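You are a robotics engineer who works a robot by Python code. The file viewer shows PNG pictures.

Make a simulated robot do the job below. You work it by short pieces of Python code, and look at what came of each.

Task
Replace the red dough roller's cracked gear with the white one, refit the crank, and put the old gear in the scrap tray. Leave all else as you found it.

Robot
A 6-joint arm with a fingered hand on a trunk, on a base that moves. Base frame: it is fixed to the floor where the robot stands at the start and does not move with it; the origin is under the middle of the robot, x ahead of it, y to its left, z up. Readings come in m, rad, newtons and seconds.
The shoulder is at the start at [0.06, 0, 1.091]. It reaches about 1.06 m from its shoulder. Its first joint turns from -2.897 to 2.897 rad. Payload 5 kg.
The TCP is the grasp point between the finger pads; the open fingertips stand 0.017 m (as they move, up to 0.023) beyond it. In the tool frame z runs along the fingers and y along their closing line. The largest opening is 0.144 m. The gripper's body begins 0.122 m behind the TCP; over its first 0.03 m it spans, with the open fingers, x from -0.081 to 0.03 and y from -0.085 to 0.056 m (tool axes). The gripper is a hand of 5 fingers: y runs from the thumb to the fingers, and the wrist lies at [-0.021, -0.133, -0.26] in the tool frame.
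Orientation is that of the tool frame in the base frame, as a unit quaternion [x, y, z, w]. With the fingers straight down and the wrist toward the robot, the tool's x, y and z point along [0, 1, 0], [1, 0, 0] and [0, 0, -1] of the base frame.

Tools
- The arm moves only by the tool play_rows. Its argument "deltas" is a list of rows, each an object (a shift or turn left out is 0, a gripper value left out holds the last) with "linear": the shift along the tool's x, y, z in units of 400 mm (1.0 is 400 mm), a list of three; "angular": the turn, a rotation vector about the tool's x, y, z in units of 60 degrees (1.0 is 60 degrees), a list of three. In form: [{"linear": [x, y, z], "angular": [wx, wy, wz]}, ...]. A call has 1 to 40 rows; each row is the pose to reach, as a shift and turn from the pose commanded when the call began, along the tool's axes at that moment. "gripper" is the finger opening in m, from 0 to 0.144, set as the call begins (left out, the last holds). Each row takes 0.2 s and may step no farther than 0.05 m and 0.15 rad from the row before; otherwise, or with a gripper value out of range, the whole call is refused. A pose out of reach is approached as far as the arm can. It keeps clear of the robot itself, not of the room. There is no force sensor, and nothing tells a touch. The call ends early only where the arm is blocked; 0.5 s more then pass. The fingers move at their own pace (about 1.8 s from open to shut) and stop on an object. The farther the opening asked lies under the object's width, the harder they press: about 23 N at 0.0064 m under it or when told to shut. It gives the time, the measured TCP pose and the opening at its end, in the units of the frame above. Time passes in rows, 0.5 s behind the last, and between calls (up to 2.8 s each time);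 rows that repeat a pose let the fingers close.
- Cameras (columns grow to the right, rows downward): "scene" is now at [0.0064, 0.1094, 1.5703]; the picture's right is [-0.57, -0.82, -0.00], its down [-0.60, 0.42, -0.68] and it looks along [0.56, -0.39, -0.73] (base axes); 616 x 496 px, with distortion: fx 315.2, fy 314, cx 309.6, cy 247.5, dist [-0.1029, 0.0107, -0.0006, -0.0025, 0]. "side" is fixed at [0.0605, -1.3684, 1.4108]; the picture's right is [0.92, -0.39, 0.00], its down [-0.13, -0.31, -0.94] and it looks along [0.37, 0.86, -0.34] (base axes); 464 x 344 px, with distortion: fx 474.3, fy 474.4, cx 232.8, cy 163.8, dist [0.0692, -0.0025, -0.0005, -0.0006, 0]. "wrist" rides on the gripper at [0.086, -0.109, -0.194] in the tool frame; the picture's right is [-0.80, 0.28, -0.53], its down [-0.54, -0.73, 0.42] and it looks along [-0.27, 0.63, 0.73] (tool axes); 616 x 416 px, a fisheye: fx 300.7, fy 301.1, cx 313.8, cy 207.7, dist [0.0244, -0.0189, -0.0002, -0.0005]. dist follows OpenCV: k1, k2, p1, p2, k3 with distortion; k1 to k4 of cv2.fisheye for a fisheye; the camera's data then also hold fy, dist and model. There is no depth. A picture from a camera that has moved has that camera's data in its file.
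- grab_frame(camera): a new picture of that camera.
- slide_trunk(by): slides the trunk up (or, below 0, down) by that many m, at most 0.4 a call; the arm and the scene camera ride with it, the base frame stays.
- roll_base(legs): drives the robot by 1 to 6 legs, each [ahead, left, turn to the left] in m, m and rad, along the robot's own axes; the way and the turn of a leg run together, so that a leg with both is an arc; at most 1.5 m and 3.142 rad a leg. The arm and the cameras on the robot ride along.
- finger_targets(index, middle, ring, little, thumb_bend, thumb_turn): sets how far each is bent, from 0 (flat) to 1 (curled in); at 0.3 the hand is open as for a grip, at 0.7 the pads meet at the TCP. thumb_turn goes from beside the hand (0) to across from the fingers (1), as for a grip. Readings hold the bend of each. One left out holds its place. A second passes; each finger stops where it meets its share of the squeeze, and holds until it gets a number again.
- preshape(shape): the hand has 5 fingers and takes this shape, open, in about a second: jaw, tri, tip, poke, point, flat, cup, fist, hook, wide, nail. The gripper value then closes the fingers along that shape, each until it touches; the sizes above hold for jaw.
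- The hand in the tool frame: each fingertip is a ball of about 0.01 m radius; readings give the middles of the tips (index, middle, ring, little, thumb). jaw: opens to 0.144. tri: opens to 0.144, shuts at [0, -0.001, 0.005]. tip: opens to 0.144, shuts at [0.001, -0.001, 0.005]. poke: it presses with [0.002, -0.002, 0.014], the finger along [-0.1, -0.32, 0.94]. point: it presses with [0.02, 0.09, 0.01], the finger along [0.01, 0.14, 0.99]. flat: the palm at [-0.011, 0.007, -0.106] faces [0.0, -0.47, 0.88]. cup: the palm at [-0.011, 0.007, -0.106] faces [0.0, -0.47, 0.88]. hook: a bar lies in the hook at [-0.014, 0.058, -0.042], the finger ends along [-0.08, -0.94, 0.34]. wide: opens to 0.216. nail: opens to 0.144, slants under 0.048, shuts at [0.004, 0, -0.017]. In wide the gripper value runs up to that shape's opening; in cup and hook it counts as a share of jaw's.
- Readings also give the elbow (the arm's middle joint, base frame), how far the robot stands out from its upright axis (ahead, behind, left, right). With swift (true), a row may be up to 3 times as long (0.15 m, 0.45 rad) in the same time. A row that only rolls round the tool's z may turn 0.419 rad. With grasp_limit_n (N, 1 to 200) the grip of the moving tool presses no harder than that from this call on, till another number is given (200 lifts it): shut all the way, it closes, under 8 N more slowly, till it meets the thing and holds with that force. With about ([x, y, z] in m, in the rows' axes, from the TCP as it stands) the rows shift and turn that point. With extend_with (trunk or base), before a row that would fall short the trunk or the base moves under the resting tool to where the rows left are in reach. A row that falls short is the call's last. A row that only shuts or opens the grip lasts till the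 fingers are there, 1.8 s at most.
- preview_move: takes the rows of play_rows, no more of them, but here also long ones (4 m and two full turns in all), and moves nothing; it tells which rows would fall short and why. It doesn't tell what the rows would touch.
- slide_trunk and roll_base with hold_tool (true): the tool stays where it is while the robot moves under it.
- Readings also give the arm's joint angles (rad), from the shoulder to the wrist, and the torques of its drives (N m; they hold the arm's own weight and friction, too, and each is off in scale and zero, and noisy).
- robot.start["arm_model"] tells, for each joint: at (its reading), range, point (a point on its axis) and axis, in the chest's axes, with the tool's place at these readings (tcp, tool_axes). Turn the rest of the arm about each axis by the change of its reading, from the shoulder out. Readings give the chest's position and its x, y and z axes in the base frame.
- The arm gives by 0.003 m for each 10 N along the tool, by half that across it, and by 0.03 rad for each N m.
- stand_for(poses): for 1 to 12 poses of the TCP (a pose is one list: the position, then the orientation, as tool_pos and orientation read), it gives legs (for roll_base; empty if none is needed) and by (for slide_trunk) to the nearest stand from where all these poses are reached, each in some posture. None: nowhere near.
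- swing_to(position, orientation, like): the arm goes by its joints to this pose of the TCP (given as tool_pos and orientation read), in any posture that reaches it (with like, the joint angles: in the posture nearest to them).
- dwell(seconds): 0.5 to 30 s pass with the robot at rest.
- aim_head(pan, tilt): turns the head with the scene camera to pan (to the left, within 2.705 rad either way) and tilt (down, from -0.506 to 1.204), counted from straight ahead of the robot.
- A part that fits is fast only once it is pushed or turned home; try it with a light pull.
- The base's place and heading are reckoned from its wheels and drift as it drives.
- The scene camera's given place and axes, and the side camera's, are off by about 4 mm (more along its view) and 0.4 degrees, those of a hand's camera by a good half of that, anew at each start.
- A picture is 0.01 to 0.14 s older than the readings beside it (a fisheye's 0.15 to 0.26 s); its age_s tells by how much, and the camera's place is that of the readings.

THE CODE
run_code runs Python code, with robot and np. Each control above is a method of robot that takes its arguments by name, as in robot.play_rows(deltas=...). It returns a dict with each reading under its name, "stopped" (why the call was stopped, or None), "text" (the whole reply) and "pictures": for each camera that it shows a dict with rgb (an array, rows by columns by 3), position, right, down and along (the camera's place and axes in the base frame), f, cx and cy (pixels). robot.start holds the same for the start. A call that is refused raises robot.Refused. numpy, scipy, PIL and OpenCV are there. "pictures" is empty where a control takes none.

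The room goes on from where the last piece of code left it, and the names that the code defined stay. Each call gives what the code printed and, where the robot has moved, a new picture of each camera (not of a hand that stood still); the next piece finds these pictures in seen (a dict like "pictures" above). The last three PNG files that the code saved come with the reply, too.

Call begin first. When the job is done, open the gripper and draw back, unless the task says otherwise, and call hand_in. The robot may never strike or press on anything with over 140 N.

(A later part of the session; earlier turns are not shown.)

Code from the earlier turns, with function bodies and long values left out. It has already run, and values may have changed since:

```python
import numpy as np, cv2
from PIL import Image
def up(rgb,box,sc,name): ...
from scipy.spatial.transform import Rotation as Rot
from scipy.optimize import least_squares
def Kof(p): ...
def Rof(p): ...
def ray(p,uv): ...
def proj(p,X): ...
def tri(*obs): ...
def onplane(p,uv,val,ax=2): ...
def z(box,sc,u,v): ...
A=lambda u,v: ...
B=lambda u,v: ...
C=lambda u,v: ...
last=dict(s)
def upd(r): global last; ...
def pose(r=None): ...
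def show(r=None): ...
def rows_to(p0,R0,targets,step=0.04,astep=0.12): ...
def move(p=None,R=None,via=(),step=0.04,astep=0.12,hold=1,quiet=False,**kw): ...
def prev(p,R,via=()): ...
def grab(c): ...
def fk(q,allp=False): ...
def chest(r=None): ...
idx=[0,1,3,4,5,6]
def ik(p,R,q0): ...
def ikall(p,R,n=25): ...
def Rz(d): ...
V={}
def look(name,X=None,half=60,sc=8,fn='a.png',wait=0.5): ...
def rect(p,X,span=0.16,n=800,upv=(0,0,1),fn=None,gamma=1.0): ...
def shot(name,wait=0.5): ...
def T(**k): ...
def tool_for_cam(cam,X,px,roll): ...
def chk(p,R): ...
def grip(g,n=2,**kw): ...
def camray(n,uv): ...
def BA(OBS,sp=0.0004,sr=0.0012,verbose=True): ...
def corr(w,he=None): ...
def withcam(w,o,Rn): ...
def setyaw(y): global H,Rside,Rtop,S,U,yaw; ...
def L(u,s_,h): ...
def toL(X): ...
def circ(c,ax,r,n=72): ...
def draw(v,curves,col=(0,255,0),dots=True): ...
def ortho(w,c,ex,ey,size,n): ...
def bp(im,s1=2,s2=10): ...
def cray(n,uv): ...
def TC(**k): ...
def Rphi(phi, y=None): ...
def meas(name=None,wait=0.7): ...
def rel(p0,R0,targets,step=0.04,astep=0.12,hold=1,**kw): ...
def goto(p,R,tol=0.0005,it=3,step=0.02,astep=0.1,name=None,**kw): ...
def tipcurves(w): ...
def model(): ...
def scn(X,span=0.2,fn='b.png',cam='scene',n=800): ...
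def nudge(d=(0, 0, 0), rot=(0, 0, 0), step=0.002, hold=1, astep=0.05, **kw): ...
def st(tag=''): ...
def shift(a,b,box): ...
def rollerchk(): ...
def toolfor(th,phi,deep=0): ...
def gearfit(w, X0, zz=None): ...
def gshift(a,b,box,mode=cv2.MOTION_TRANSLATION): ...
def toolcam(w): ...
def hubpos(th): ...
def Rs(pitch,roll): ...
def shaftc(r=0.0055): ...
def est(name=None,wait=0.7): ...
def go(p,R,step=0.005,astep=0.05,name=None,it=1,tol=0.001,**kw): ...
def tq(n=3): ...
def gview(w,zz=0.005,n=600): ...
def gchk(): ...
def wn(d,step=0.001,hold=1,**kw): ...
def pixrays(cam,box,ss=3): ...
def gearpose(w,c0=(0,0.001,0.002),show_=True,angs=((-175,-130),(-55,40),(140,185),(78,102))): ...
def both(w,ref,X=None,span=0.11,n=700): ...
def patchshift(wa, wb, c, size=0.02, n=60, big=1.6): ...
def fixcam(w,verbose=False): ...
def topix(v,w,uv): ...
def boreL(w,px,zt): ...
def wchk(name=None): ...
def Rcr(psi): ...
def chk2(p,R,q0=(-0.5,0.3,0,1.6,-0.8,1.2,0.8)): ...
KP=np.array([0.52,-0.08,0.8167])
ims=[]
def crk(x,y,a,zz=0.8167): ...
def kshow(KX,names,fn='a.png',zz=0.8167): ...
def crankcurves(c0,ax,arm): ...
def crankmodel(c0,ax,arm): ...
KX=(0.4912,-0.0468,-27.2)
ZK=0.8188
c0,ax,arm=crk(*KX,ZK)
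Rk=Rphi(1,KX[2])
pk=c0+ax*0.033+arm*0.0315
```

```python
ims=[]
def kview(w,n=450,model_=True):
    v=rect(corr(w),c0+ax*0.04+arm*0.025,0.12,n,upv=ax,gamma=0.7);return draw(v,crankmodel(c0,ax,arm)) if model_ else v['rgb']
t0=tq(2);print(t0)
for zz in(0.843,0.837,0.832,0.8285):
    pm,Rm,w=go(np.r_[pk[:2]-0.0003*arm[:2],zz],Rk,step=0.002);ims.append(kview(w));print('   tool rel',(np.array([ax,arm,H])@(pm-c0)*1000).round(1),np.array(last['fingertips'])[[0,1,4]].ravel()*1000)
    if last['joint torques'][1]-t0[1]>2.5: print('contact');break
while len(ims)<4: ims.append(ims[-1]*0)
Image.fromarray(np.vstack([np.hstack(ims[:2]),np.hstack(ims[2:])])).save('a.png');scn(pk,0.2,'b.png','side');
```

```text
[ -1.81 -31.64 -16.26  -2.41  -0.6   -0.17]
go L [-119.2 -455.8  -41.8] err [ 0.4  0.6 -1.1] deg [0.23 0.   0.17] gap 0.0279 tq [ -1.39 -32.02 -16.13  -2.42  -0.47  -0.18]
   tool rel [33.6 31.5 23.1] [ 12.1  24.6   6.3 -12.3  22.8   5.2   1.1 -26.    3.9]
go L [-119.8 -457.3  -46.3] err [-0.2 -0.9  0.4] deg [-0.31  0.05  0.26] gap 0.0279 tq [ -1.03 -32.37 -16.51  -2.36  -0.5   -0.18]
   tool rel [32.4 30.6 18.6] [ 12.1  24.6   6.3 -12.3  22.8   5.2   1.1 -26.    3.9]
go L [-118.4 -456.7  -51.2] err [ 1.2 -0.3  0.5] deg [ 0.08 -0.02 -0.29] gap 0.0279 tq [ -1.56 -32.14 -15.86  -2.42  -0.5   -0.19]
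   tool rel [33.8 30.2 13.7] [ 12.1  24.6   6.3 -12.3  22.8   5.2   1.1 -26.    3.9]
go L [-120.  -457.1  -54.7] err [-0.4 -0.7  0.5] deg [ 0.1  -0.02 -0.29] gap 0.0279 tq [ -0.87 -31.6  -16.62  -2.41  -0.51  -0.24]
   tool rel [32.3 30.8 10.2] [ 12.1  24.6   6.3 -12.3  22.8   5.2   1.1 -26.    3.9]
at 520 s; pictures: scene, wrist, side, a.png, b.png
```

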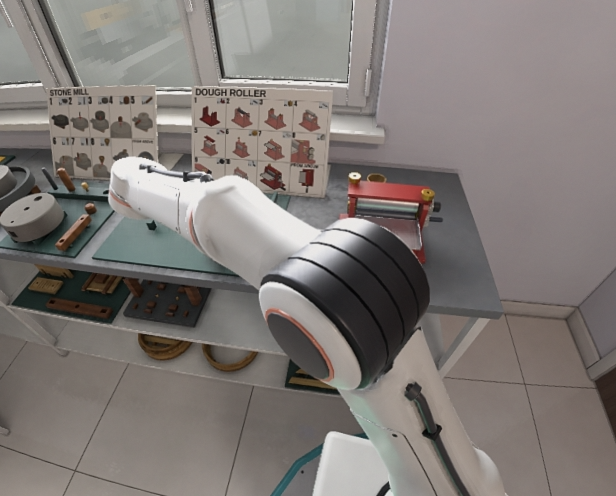

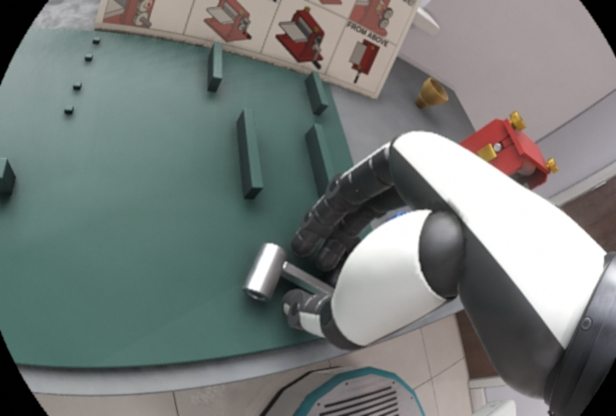

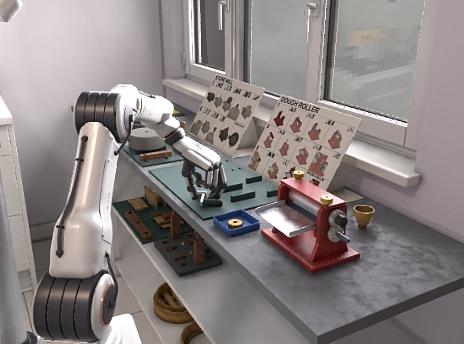

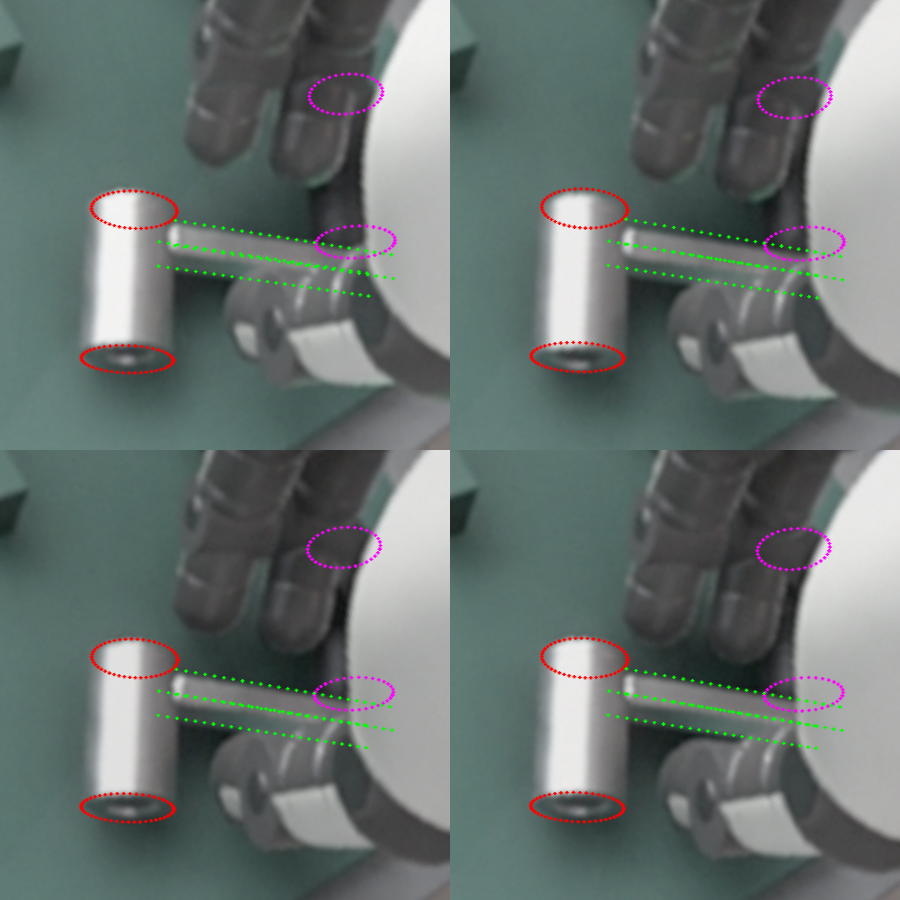

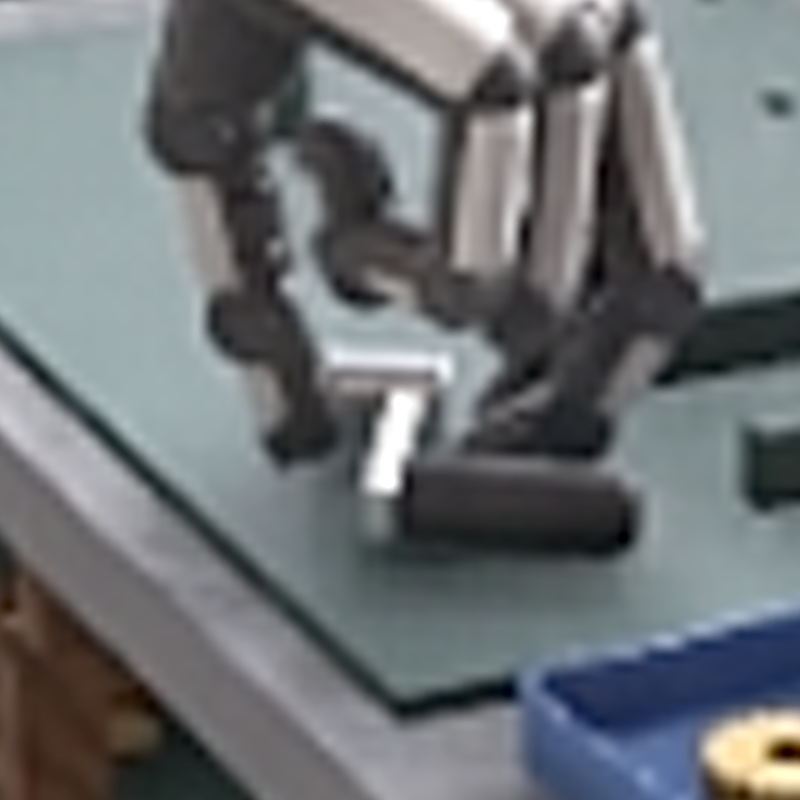

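```python
wn((0,0,-2));pm,Rm,w=est('r0');print(pm,tq(1));ims=[kview(w)]
grip(0.0,8,grasp_limit_n=5);st('5N');pm,Rm,w=est('r1');ims.append(kview(w))
grip(0.0,3,grasp_limit_n=12);st('12N');pm,Rm,w=est('r2');ims.append(kview(w));print(pm,tq(1))
wn((0,0,6),step=0.002)
for i in range(4):
    pm,Rm,w=est('r3',1.0);print(last['clock'],pm,last['finger_gap'],gshift(V['r2'],w,(243,240,290,303)))
ims.append(kview(w))
Image.fromarray(np.vstack([np.hstack(ims[:2]),np.hstack(ims[2:])])).save('a.png');scn(pk,0.2,'b.png','side');
```

```text
[ 0.5052 -0.0886  0.8274] [ -2.18 -32.08 -16.15  -2.33  -0.53  -0.13]
5N L [-120.7 -457.1  -54.8] gap 0.0028 tq [ -1.45 -31.32 -15.45  -2.07  -0.43  -0.24] tips [[11.7, 10.2, 6.3], [-13.4, 10.8, 5.9], [0.2, -15.3, 4.0]]
12N L [-120.8 -457.   -55.1] gap 0.0026 tq [ -1.18 -30.84 -16.42  -2.11  -0.41  -0.31] tips [[12.3, 9.9, 5.1], [-12.1, 10.7, 6.8], [0.2, -15.3, 4.0]]
[ 0.5052 -0.0887  0.8275] [ -1.66 -32.04 -16.1   -2.3   -0.63  -0.29]
529.1 [ 0.5045 -0.0898  0.8335] 0.0023 [ 1.31 -0.57  0.99]
530.1 [ 0.5046 -0.0898  0.8336] 0.0022 [ 1.28 -0.57  0.99]
531.1 [ 0.5046 -0.0898  0.8335] 0.0022 [ 0.78 -1.62  0.99]
532.1 [ 0.5046 -0.0898  0.8335] 0.0022 [ 0.81 -1.61  0.99]
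at 532 s; pictures: scene, wrist, side, a.png, b.png
```

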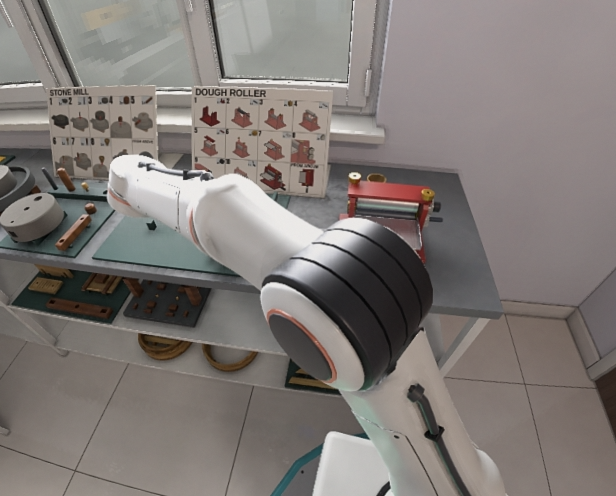

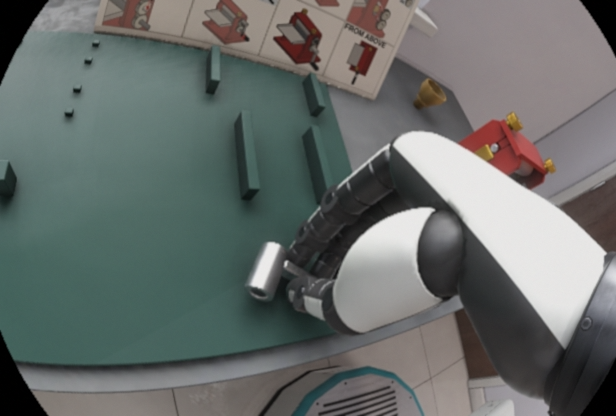

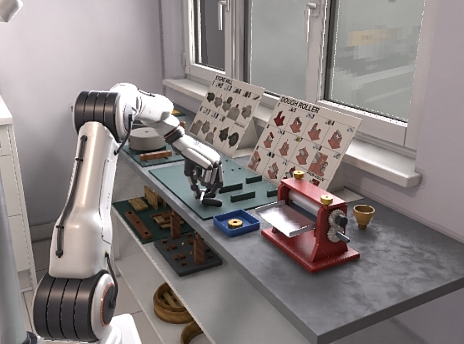

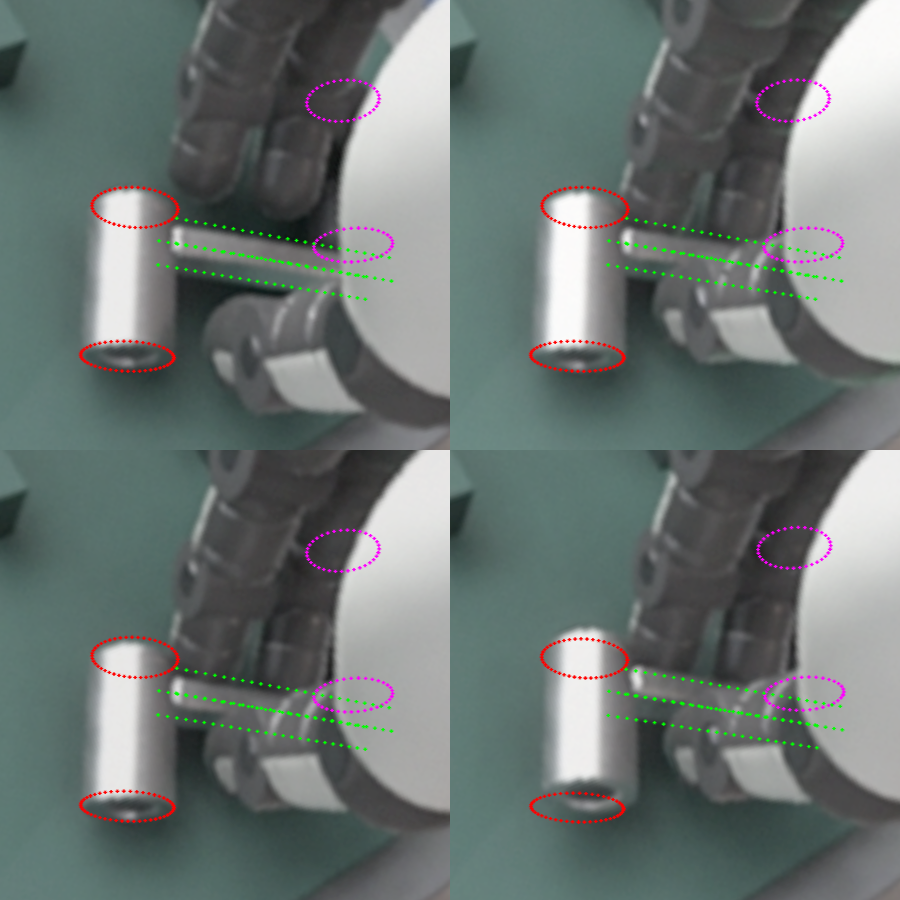

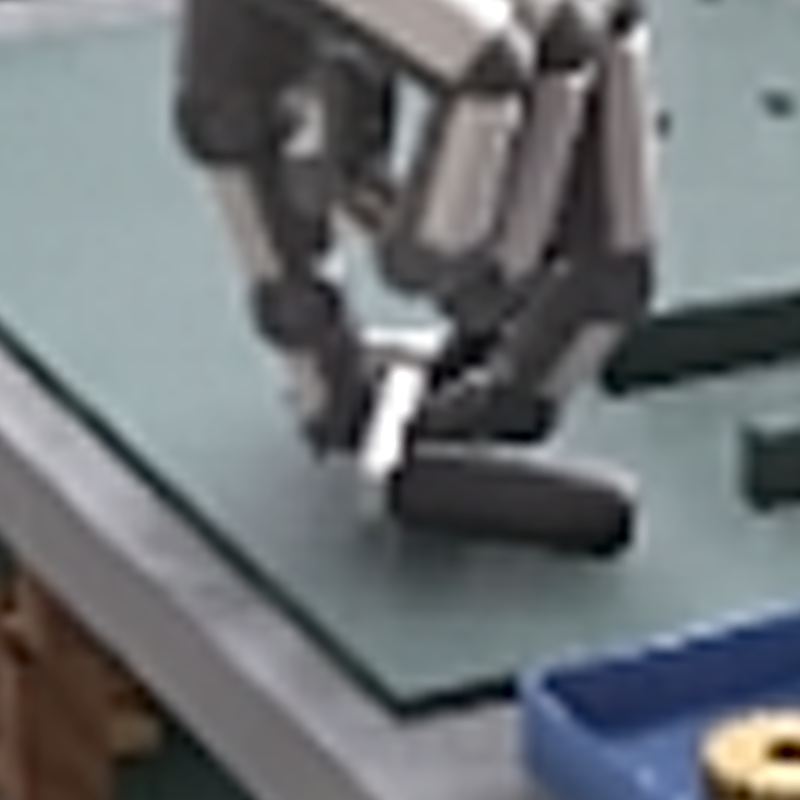

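```python
def inhand(w,n=400): return rect(toolcam(w),[0.02,-0.008,0.008],0.08,n,upv=(0,1,0),gamma=0.7)['rgb']
ims=[np.vstack([inhand(V['r2']),inhand(V['r3'])])]
for i in range(3):
    wn((0,0,7),step=0.002);pm,Rm,w=est(f'r4{i}',1.0);print(last['clock'],pm,last['finger_gap'],gshift(V['r2'],w,(243,240,290,303)),np.array(last['fingertips'])[[0,1,4]].ravel()*1000)
    ims.append(np.vstack([inhand(w),scn(pk+[0,0,0.01],0.16,None,'side',400)['rgb']]))
Image.fromarray(np.hstack(ims)).save('a.png')
```

```text
534.6 [ 0.5054 -0.0898  0.8392] 0.0027 [ 0.59 -1.42  0.98] [ 12.8  10.2   5.7 -12.    9.8   6.1  -0.2 -13.8   4.5]
536.7 [ 0.5041 -0.0899  0.8463] 0.0027 [ 0.49 -1.39  0.98] [ 12.8  10.2   5.7 -12.    9.8   6.1  -0.2 -13.8   4.5]
538.9 [ 0.5045 -0.0898  0.853 ] 0.0031 [ 0.88 -1.56  0.97] [ 12.1  10.    6.  -12.    9.8   6.1  -0.2 -13.8   4.5]
at 539 s; pictures: scene, wrist, side, a.png
```

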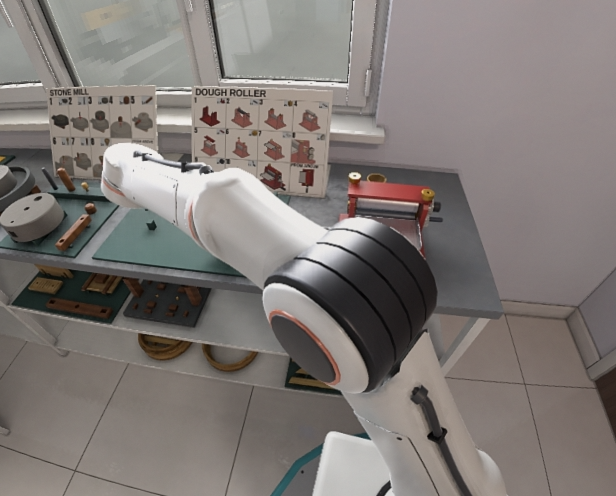

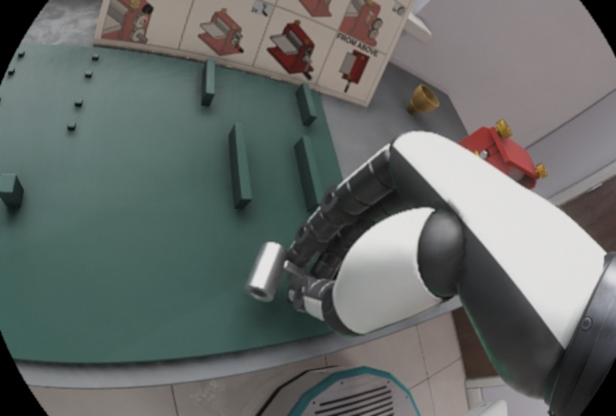

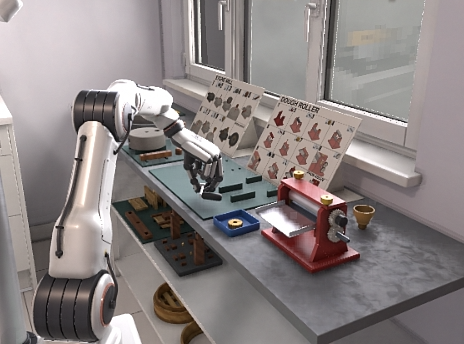

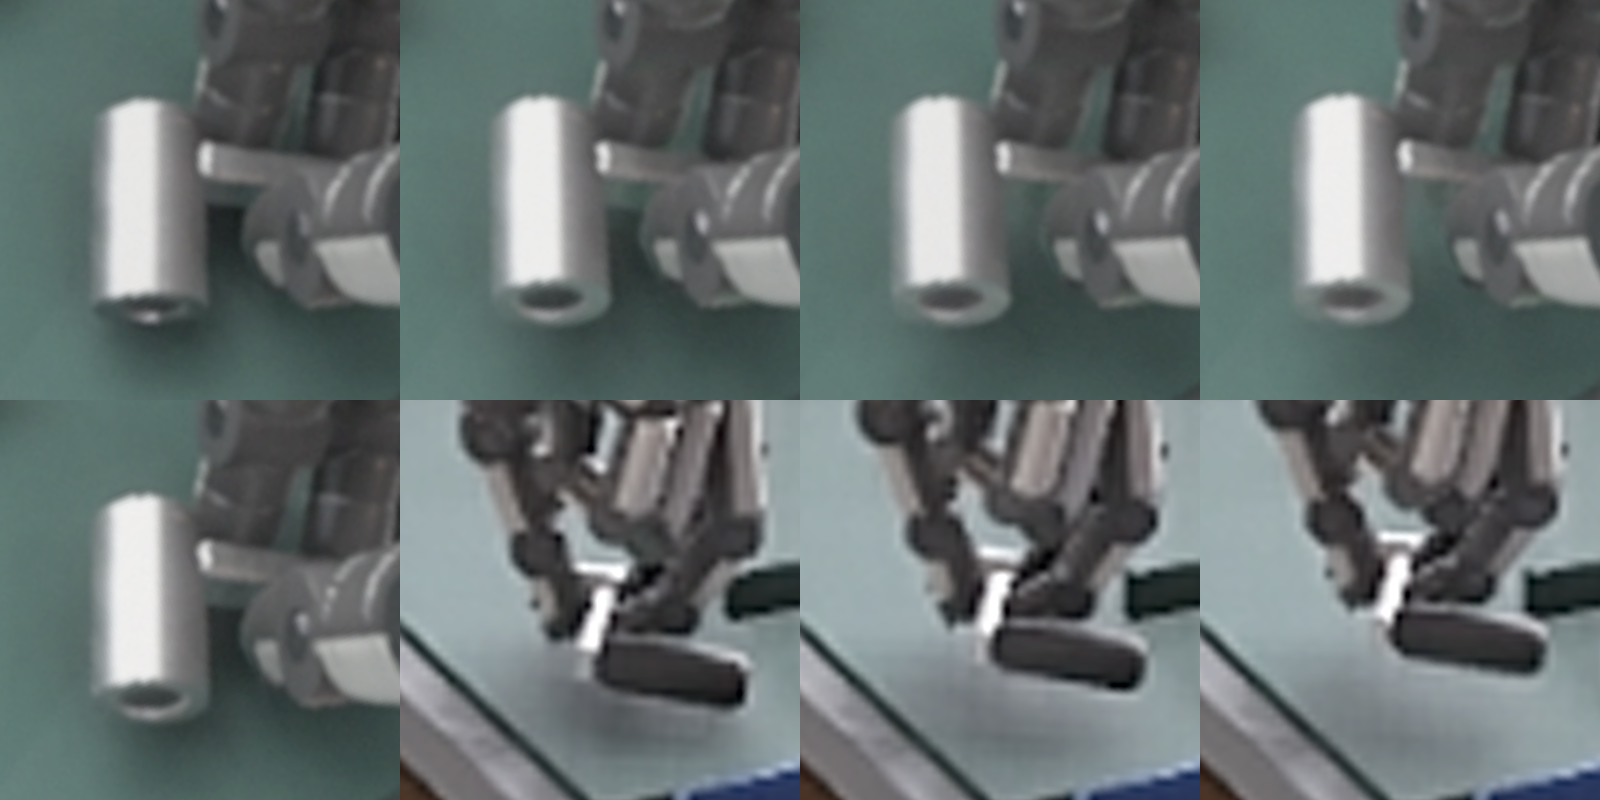

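```python
from scipy.ndimage import map_coordinates
def hubcurves(cam,m,a,r=0.011,Lh=0.040):
    o=cam['position'];v=o-m;v-=a*(v@a);dd=np.linalg.norm(v);v/=dd;b=np.cross(a,v);al=np.arccos(r/dd);cs=[]
    for sg in(1,-1):
        e=r*(np.cos(al)*v+sg*np.sin(al)*b);ts=np.linspace(0.003,0.037 if (e[0]>0) else 0.022,14);cs.append(m+e+np.outer(ts,a))
    t=np.linspace(-1.1,1.1,12);arc=lambda c,rr,t:c+rr*(np.outer(np.cos(t),v)+np.outer(np.sin(t),b))
    cs.append(arc(m+a*Lh,r,np.linspace(-0.8,0.8,10)));cs.append(arc(m,r,t));cs.append(arc(m,r,t+np.pi))
    return cs
def hubfit(w,m0,a0,its=4,verbose=True,prior=None):
    cam=toolcam(w);I=cv2.GaussianBlur(w['rgb'].astype(np.float32),(0,0),0.5);x=np.r_[m0,a0[0]/a0[1],a0[2]/a0[1]]
    un=lambda x:(x[:3],np.array([x[3],1,x[4]])/np.linalg.norm([x[3],1,x[4]]))
    for it in range(its):
        tg=[];ns=[];rngp=2.5 if it<2 else 1.2
        for c in hubcurves(cam,*un(x)):
            uv=proj(cam,c);tn=np.gradient(uv,axis=0);tn/=np.linalg.norm(tn,axis=1)[:,None];n=np.c_[tn[:,1],-tn[:,0]]
            ts=np.linspace(-rngp-0.5,rngp+0.5,41);P=uv[:,None]+ts[None,:,None]*n[:,None]
            pr=np.stack([map_coordinates(I[...,k],[P[...,1],P[...,0]],order=3) for k in range(3)],-1)
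            g=np.linalg.norm(np.gradient(pr,axis=1),axis=2);g=cv2.blur(g,(1,3));g*=np.exp(-(ts/(1.5*rngp))**2/2);j=g[:,3:-3].argmax(1)+3
            tg.append(uv+ts[j][:,None]*n);ns.append(n)
        tg=np.vstack(tg);ns=np.vstack(ns)
        def f(y):
            r=((proj(cam,np.vstack(hubcurves(cam,*un(y))))-tg)*ns).sum(1)
            if prior is not None: r=np.r_[r,prior(*un(y))]
            return r
        o_=least_squares(f,x,loss='soft_l1',f_scale=0.3,x_scale=[1e-3]*3+[0.02]*2);x=o_.x
    m,a=un(x)
    if verbose: print('mouth',(m*1000).round(1),'axis deg x,z',np.degrees(np.arctan(x[3:])).round(1),'arm junction',((m+a*0.032)*1000).round(1),'rms',np.sqrt(np.mean(o_.fun**2)).round(2))
    return m,a
def hubview(w,m,a,n=500):
    cam=toolcam(w);return draw(rect(cam,[0.025,-0.012,0.008],0.07,n,upv=(0,1,0),gamma=0.7),hubcurves(cam,m,a),(255,0,0))
ims=[]
for n in('r0','r2'):
    pm,Rm=V[n]['toolm'];print('expected',(Rm.T@(c0-pm)*1000).round(1),np.degrees(Rm.T@ax).round(1));m,a=hubfit(V[n],Rm.T@(c0-pm),Rm.T@ax);ims.append(hubview(V[n],m,a))
for n in('r3','r40','r41','r42'):
    m,a=hubfit(V[n],np.array([0.031,-0.033,0.0055]),np.array([0,1,0.1]))
ims.append(hubview(V[n],m,a));Image.fromarray(np.hstack(ims)).save('a.png')
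```

```text
expected [ 30.6 -31.5   9.2] [ 0.3 57.3 -1.1]
mouth [ 25.  -25.1  23.3] axis deg x,z [-0.2 -5.8] arm junction [24.9  6.7 20.1] rms 0.61
expected [ 30.7 -31.7   9.3] [ 0.4 57.3 -1.1]
mouth [ 24.9 -26.1  23.5] axis deg x,z [ 0.3 -5.2] arm junction [25.   5.8 20.6] rms 0.66
mouth [ 25.1 -25.1  21.5] axis deg x,z [-0.6 -0.5] arm junction [24.7  6.9 21.2] rms 0.62
mouth [ 26.4 -27.   17.5] axis deg x,z [-1.5 -0.1] arm junction [25.6  5.  17.4] rms 0.71
mouth [ 26.4 -26.8  17.8] axis deg x,z [-1.2  0.5] arm junction [25.7  5.1 18.1] rms 0.67
mouth [ 25.8 -26.2  19. ] axis deg x,z [-1.   1.5] arm junction [25.2  5.8 19.8] rms 0.73
at 539 s; pictures: a.png
```

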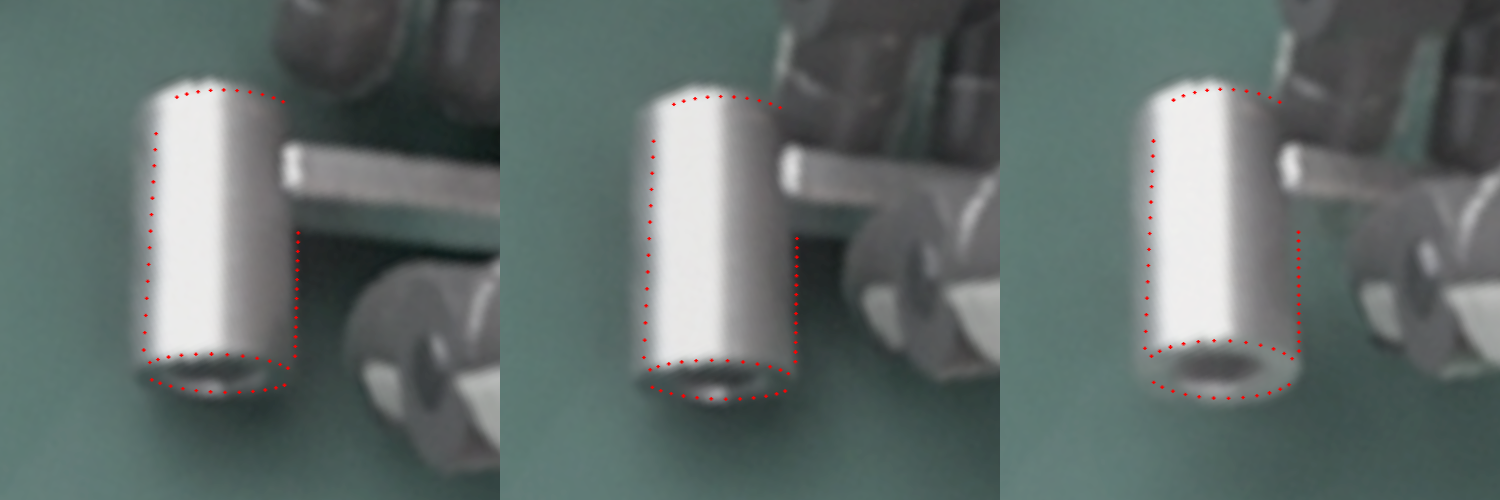

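```python
cam=toolcam(V['r42']);v=rect(cam,[0.025,-0.012,0.008],0.07,500,upv=(0,1,0))
for nm,uv,zz in(('mat',(217,382),0.0090),('held',(220,371),0.0058)): print(nm,onplane(v,uv,zz)*1000)
MOUTH=onplane(v,(220,371),0.0058);AXT=np.array([0.0,np.cos(np.radians(5)),np.sin(np.radians(5))])
def hubov(w,m,a,n=600):
    cam=toolcam(w);return draw(rect(cam,[0.025,-0.012,0.008],0.07,n,upv=(0,1,0),gamma=0.7),[(circ(m,a,0.011,48),(255,0,0)),(circ(m,a,0.007,30),(0,255,0)),(circ(m+a*0.04,a,0.011,48),(255,0,0))])
Image.fromarray(np.hstack([hubov(V['r2'],onplane(v,(217,382),0.009),np.array([0.005,1,-0.019])),hubov(V['r42'],MOUTH,AXT)])).save('a.png')
```

```text
mat [ 29.2779 -31.7469   9.    ]
held [ 29.7982 -31.344    5.8   ]
at 539 s; pictures: a.png
```

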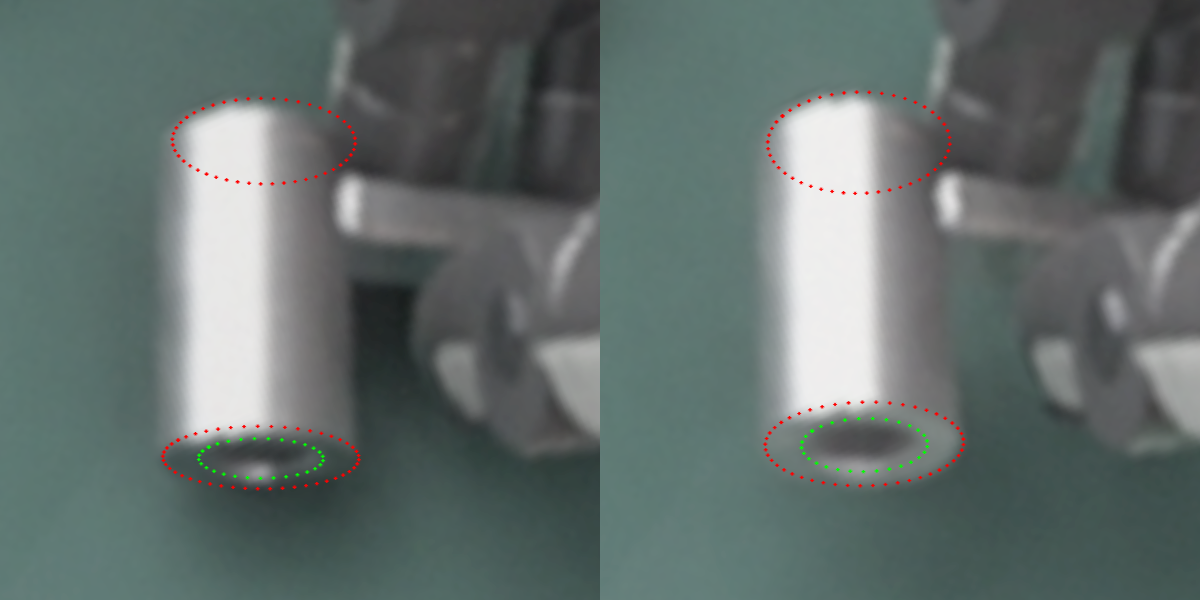

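```python
MOUTH=np.array([0.0302,-0.0315,0.0058])
PSI=35;Rc_=Rcr(PSI)@Rot.from_euler('x',-5,degrees=True).as_matrix();print(Rc_@AXT,S)
def tcp_for(u,s_,h): return L(u,s_,h)-Rc_@MOUTH
def hchk(name=None):
    pm,Rm,w=est(name);print(last['clock'],'mouth L',toL(pm+Rm@MOUTH).round(1),'tq',np.array(last['joint torques'])[idx],last['finger_gap'],gshift(V['r42'],w,(250,245,283,298)));return pm,Rm,w
wn((0,0,60),step=0.012);hchk()
move([0.54,-0.14,1.04],Rk,step=0.025,quiet=True);hchk()
t=prev(tcp_for(0,80,150),Rc_,[([0.60,-0.42,1.06],Rphi(0,-60))])
if t.startswith('every'):
    move(tcp_for(0,80,170),Rc_,via=[([0.60,-0.42,1.06],Rphi(0,-60))],step=0.025,astep=0.07,quiet=True);hchk()
    move(tcp_for(0,75,50),Rc_,step=0.015,quiet=True);pm,Rm,w=hchk('n0')
    v=rect(corr(w),L(0,55,20),0.16,800,gamma=0.7);Image.fromarray(np.hstack([draw(v,model()+shaftc(0.006))[100:700,100:700],hubov(w,MOUTH,AXT)])).save('a.png')
```

```text
[ 0.1063 -0.9943  0.    ] [ 0.1063 -0.9943  0.    ]
541.3 mouth L [-131.4 -498.7   24.5] tq [ -1.28 -32.92 -16.66  -2.7   -0.85  -0.23] 0.0031 [-0.39  0.19  0.99]
543.6 mouth L [ -99.9 -446.3  151.7] tq [ -1.34 -31.62 -16.53  -2.59  -1.47  -0.3 ] 0.0031 [-0.73 -0.13  0.99]
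every row is in reach
fingertips at the last pose, as now bent (base frame): [[0.67, -0.654, 1.026], [0.651, -0.656, 1.012], [0.572, -0.639, 1.077], [0.554, -0.64, 1.073], [0.658, -0.631, 1.019]]
549.9 mouth L [  0.9  80.5 169. ] tq [ -1.46 -17.61 -19.33  -3.16  -1.4   -0.31] 0.0035 [-4.4  -2.27  0.65]
552.6 mouth L [ 0.2 76.8 50.4] tq [ -1.28 -18.58 -17.03  -2.88  -0.49  -0.35] 0.0035 [-2.73 -2.33  0.8 ]
at 553 s; pictures: scene, wrist, side, a.png
```

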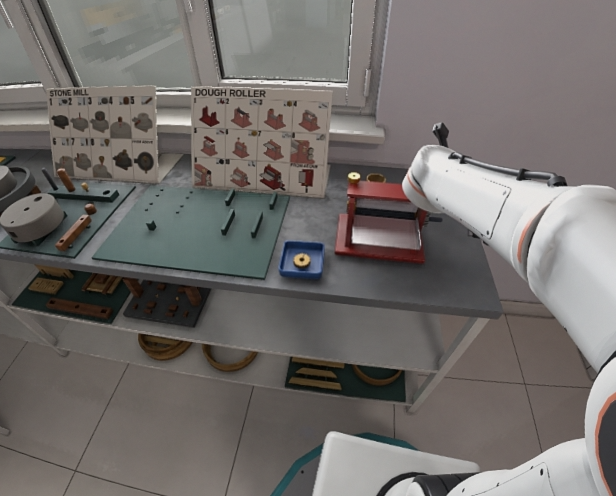

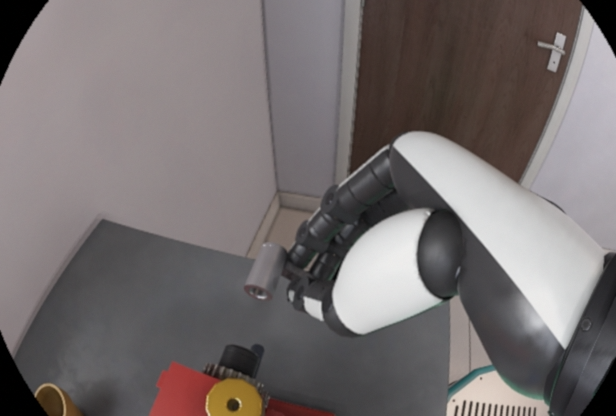

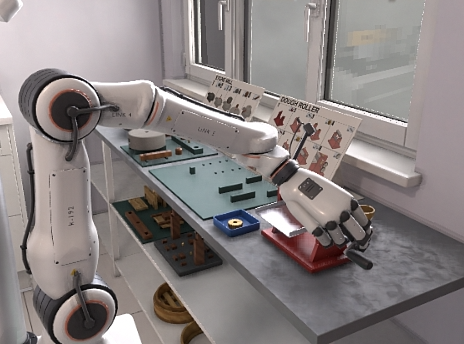

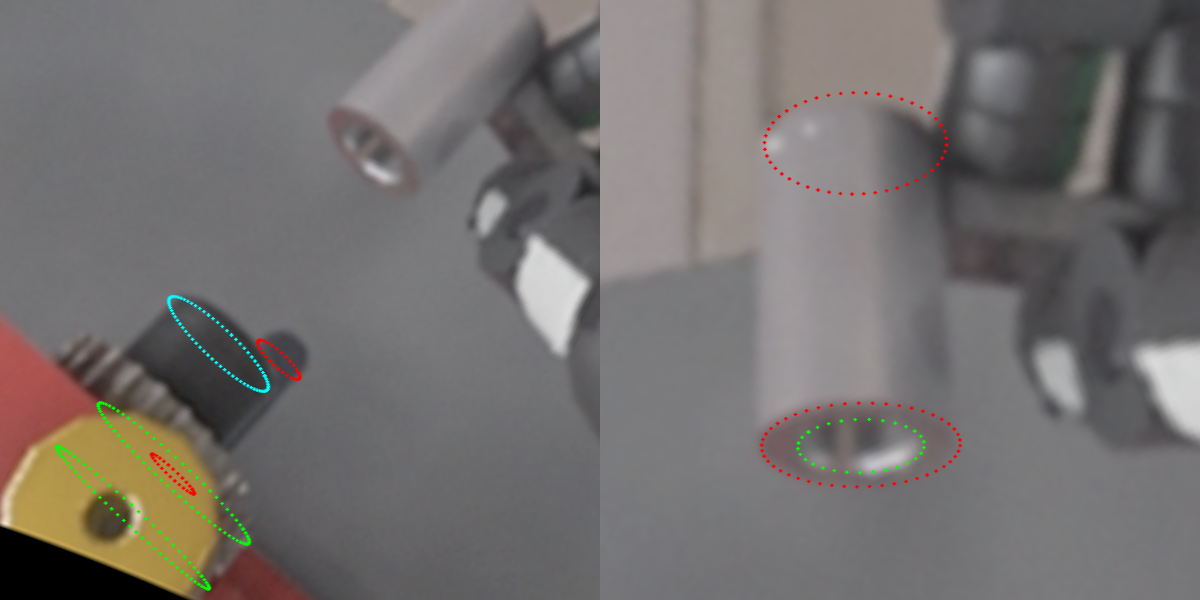

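```python
PSI=45;Rc_=Rcr(PSI)@Rot.from_euler('x',-5,degrees=True).as_matrix()
go(tcp_for(0,72,25),Rc_,step=0.008,astep=0.04)
pm,Rm,w=go(tcp_for(0,66,0),Rc_,step=0.005,name='n1',it=2);hchk()
def shaft3(u=0,h=0): return [(circ(L(u,48,h),S,0.0058,24),(255,0,0)),(circ(L(u,51,h),S,0.0035,16),(255,0,0)),(circ(L(u,15,h),S,0.0058,24),(255,0,0))]
def nview(w,n=800,span=0.10):
    pm,Rm=w['toolc'];v=rect(corr(w),L(0,48,0),span,n,upv=S,gamma=0.7)
    return draw(v,model()[1:]+shaft3()+[(circ(pm+Rm@MOUTH,Rm@AXT,0.011,48),(255,0,255))])
Image.fromarray(nview(w)).save('a.png');scn(L(0,45,0),0.25,'b.png','side');
```

```text
go L [-30.3 100.6  10.6] err [-2.9 -2.3  1. ] deg [-0.07  0.19  0.14] gap 0.0033 tq [ -1.61 -17.03 -17.08  -2.69   0.24  -0.46]
go L [-27.7  98.3 -15.3] err [-0.3  1.5  0. ] deg [-0.09 -0.23 -0.21] gap 0.0023 tq [ -1.2  -18.29 -16.62  -2.49   0.47  -0.29]
559.9 mouth L [-0.1 67.5 -0.2] tq [ -1.23 -18.21 -16.25  -2.69   0.45  -0.38] 0.0028 [ 2.36 -1.34  0.83]
at 560 s; pictures: scene, wrist, side, a.png, b.png
```

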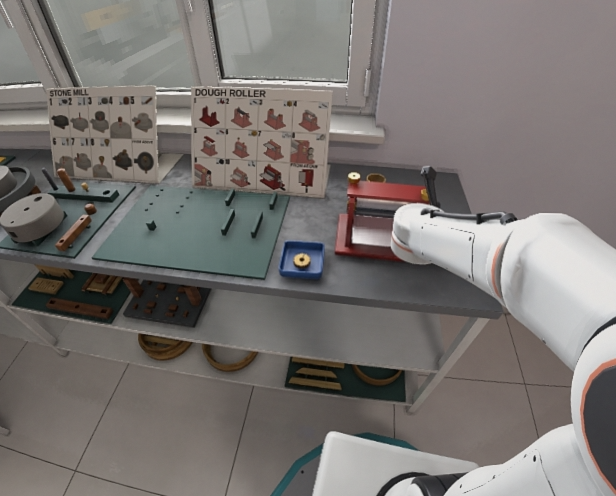

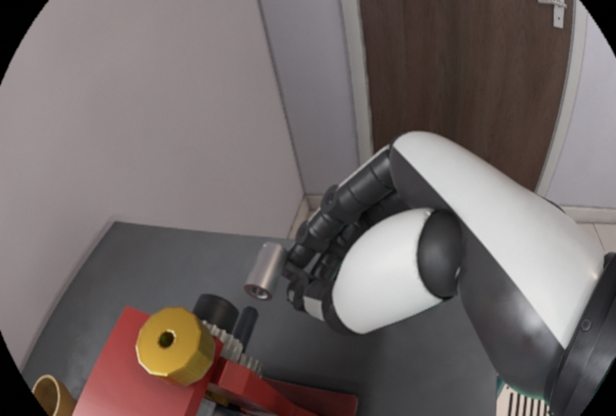

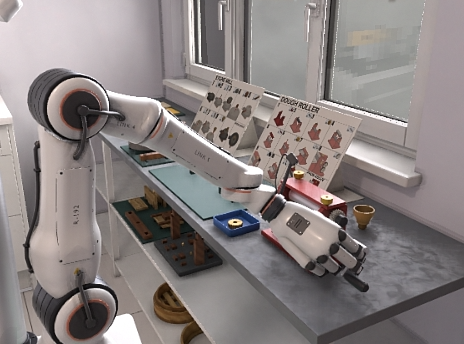

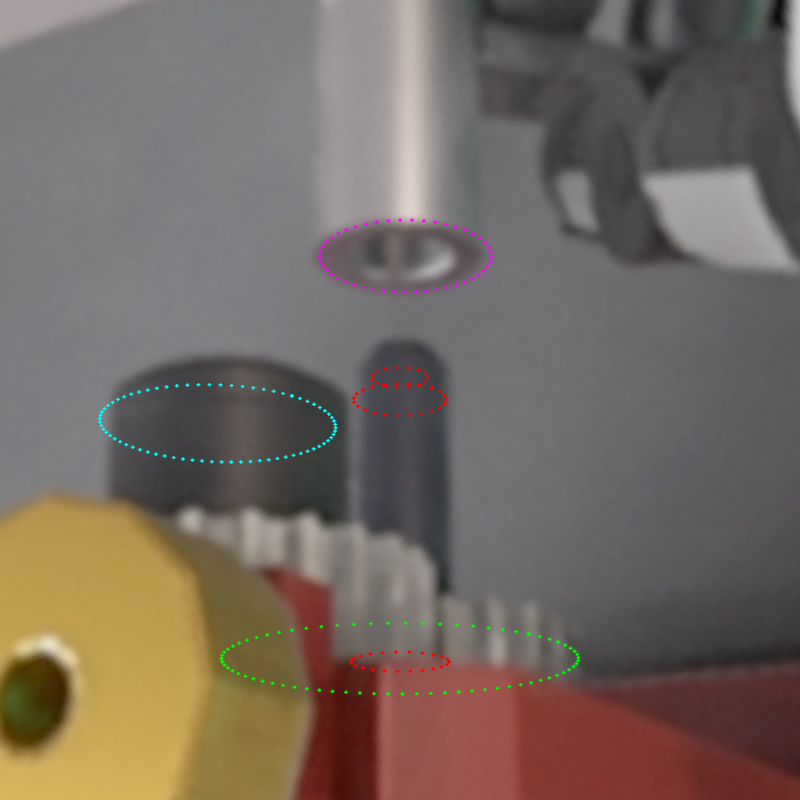

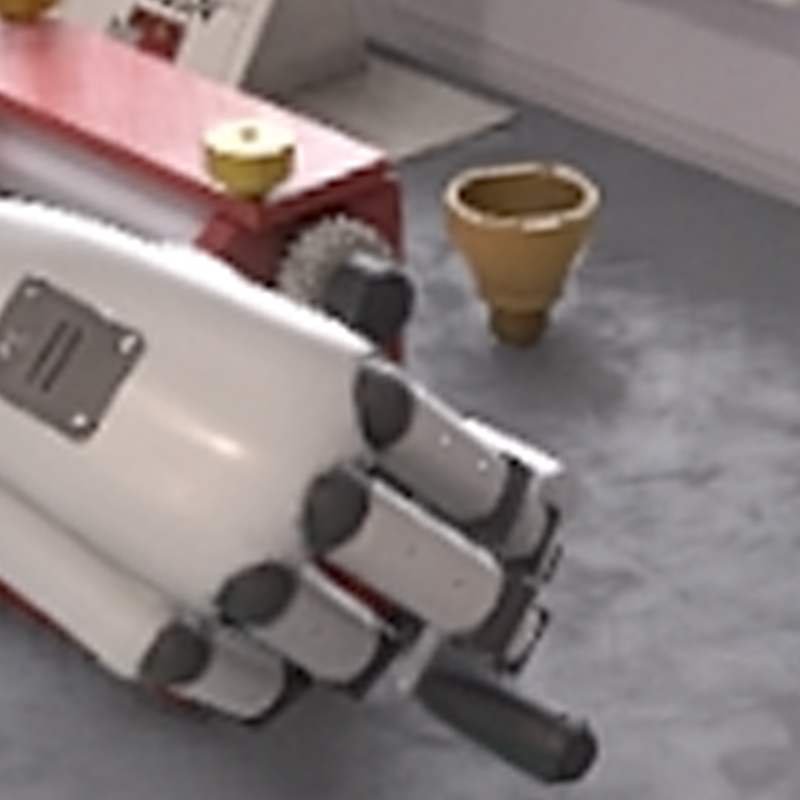

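```python
nudge((0,-9,0),step=0.002);pm,Rm,w=hchk();ims=[nview(w,400,0.08)]
t0=tq(2);print(t0)
for i in range(7):
    nudge((0,-2,0),step=0.001);pm,Rm,w=hchk();ims.append(nview(w,400,0.08))
    if last['joint torques'][0]<t0[0]-2.3: print('resist');break
while len(ims)<8: ims.append(ims[-1]*0)
Image.fromarray(np.vstack([np.hstack(ims[:4]),np.hstack(ims[4:])])).save('a.png')
```

```text
561.9 mouth L [-1.4 58.1 -0.2] tq [ -1.32 -18.37 -16.69  -2.67   0.55  -0.32] 0.0028 [ 2.58 -1.26  0.82]
[ -1.12 -17.77 -16.18  -2.66   0.46  -0.33]
564.6 mouth L [-0.5 54.1 -1.7] tq [ -1.91 -18.05 -16.59  -2.65   0.44  -0.28] 0.0041 [ 2.72 -1.21  0.8 ]
566.2 mouth L [-0.4 53.7 -1.6] tq [ -1.03 -18.42 -15.97  -2.71   0.4   -0.41] 0.0041 [ 2.73 -1.19  0.79]
567.6 mouth L [ 0.5 52.3 -1.4] tq [ -1.33 -18.27 -16.18  -2.79   0.55  -0.27] 0.0041 [ 2.78 -1.2   0.79]
569.1 mouth L [ 1.  49.3 -0.4] tq [ -1.4  -18.36 -16.09  -2.58   0.4   -0.23] 0.0032 [ 2.99 -1.05  0.77]
570.4 mouth L [ 0.1 47.8  0.4] tq [ -0.92 -17.96 -15.99  -2.65   0.54  -0.29] 0.0032 [ 3.17 -0.68  0.78]
572.0 mouth L [ 1.  45.   0.6] tq [ -0.97 -18.08 -16.23  -2.75   0.46  -0.26] 0.0032 [ 3.16 -0.41  0.78]
573.4 mouth L [ 0.8 43.3 -0.7] tq [ -1.32 -17.66 -15.78  -2.67   0.45  -0.38] 0.0032 [ 3.34 -0.4   0.77]
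at 573 s; pictures: scene, wrist, side, a.png
```

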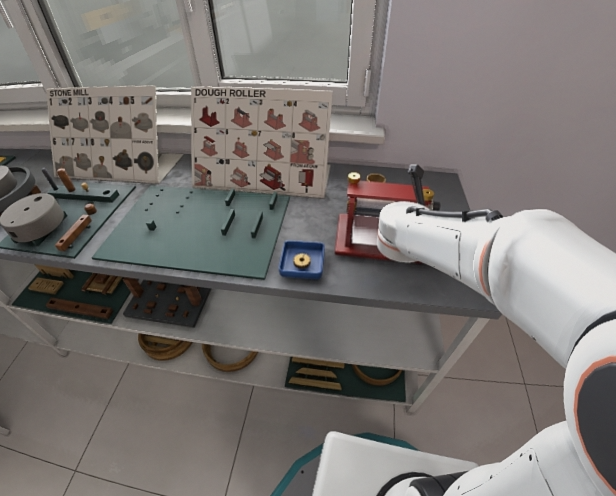

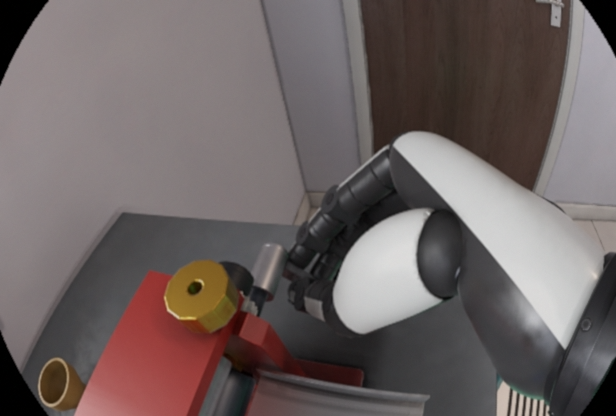

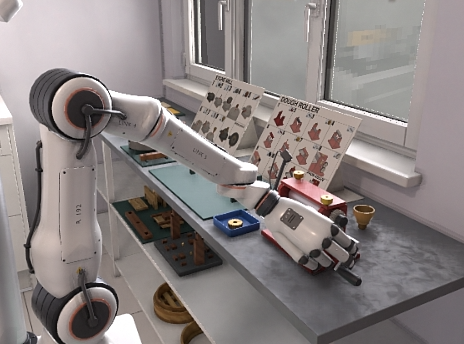

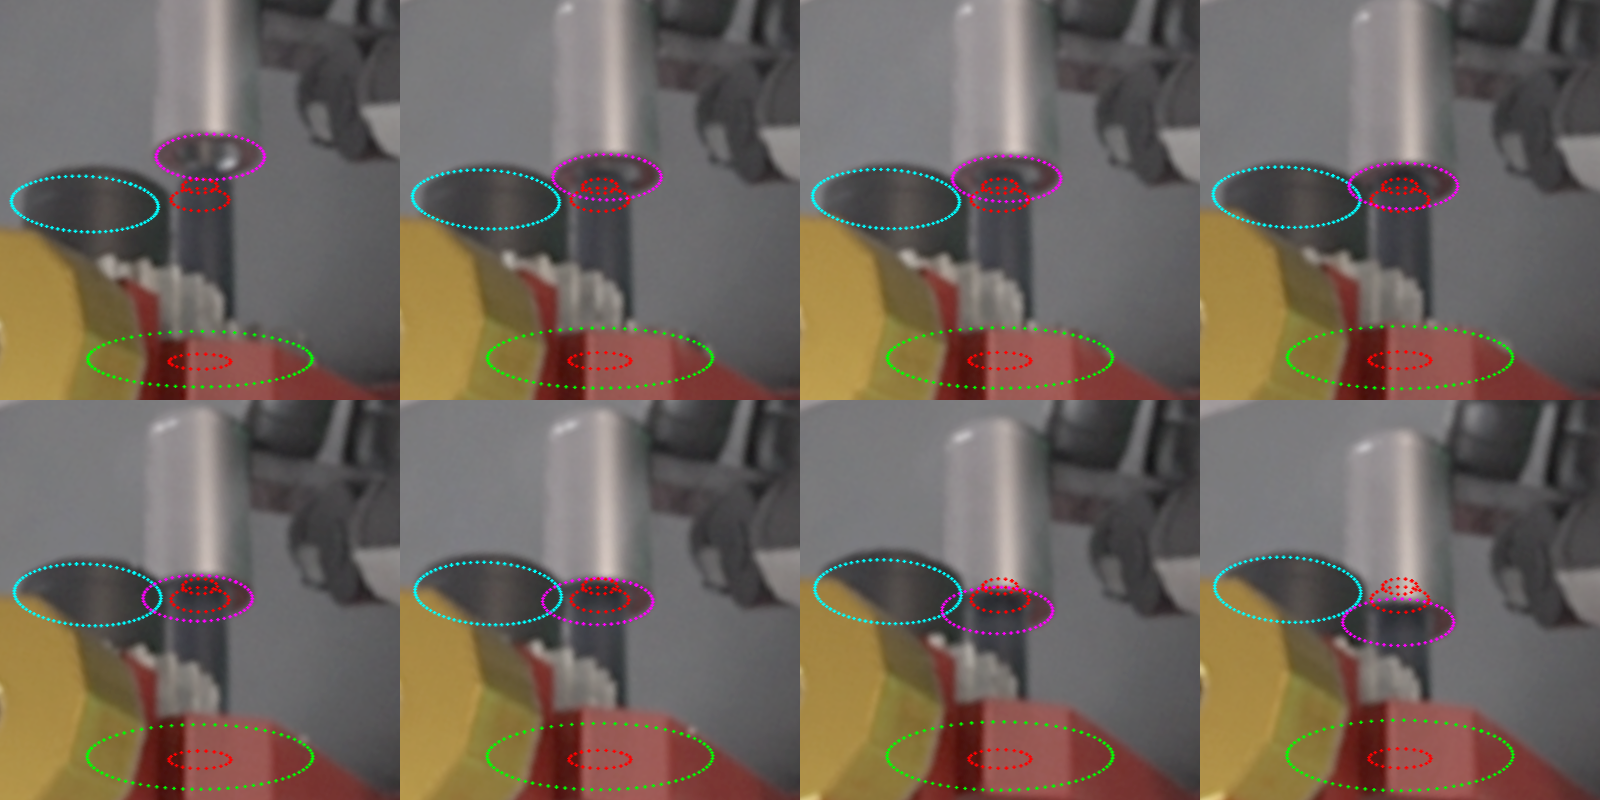

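```python
ims=[]
for d in(-4,-4,-4,-4,-3,-3,-2,-1.5,-1.5,-1.5,-1.5,-1.5):
    nudge((0,d,0),step=0.0015);pm,Rm,w=hchk();ims.append(nview(w,400,0.1))
    if last['joint torques'][0]<t0[0]-2.6: print('resist');break
ims=ims[-4:]
while len(ims)<4: ims.append(ims[-1]*0)
Image.fromarray(np.hstack(ims)).save('a.png');scn(L(-30,25,10),0.35,'b.png','side');st()
```

```text
575.0 mouth L [-1.4 38.6 -0.1] tq [ -1.53 -17.62 -15.12  -2.46   0.52  -0.42] 0.003 [ 3.51 -1.61  0.79]
576.7 mouth L [-0.8 33.9 -0.1] tq [ -0.87 -18.41 -16.    -2.72   0.57  -0.34] 0.0023 [2.98 1.09 0.78]
578.3 mouth L [-0.2 29.9  0.4] tq [ -1.68 -18.56 -16.97  -3.08   0.32  -0.34] 0.0023 [3.49 1.32 0.78]
579.9 mouth L [-0.  26.5 -0.4] tq [ -2.07 -19.91 -17.97  -3.35   0.1   -0.2 ] 0.002 [ 5.55 -3.56  0.76]
581.5 mouth L [-0.6 24.1  0.5] tq [ -1.36 -18.61 -16.6   -2.84   0.42  -0.34] 0.002 [ 7.07 -8.86  0.75]
582.8 mouth L [-0.5 21.  -0. ] tq [ -1.42 -18.97 -16.17  -2.83   0.54  -0.42] 0.002 [3.98 3.87 0.69]
584.2 mouth L [-0.7 19.3 -0.2] tq [ -1.49 -18.19 -16.55  -2.94   0.42  -0.38] 0.002 [5.38 1.72 0.7 ]
585.4 mouth L [-0.4 18.6  1. ] tq [ -1.31 -19.56 -18.24  -3.54   0.19  -0.19] 0.0031 [ 6.8  -0.02  0.69]
586.6 mouth L [-0.2 17.8  0.3] tq [ -3.87 -19.32 -17.71  -3.17  -0.46  -0.25] 0.0038 [ 7.33 -1.39  0.68]
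resist
 L [-27.3  49.4 -14.1] gap 0.0038 tq [ -3.87 -19.32 -17.71  -3.17  -0.46  -0.25] tips [[12.3, 10.7, 5.3], [-11.7, 10.9, 6.1], [0.6, -13.6, 4.1]]
at 587 s; pictures: scene, wrist, side, a.png, b.png
```

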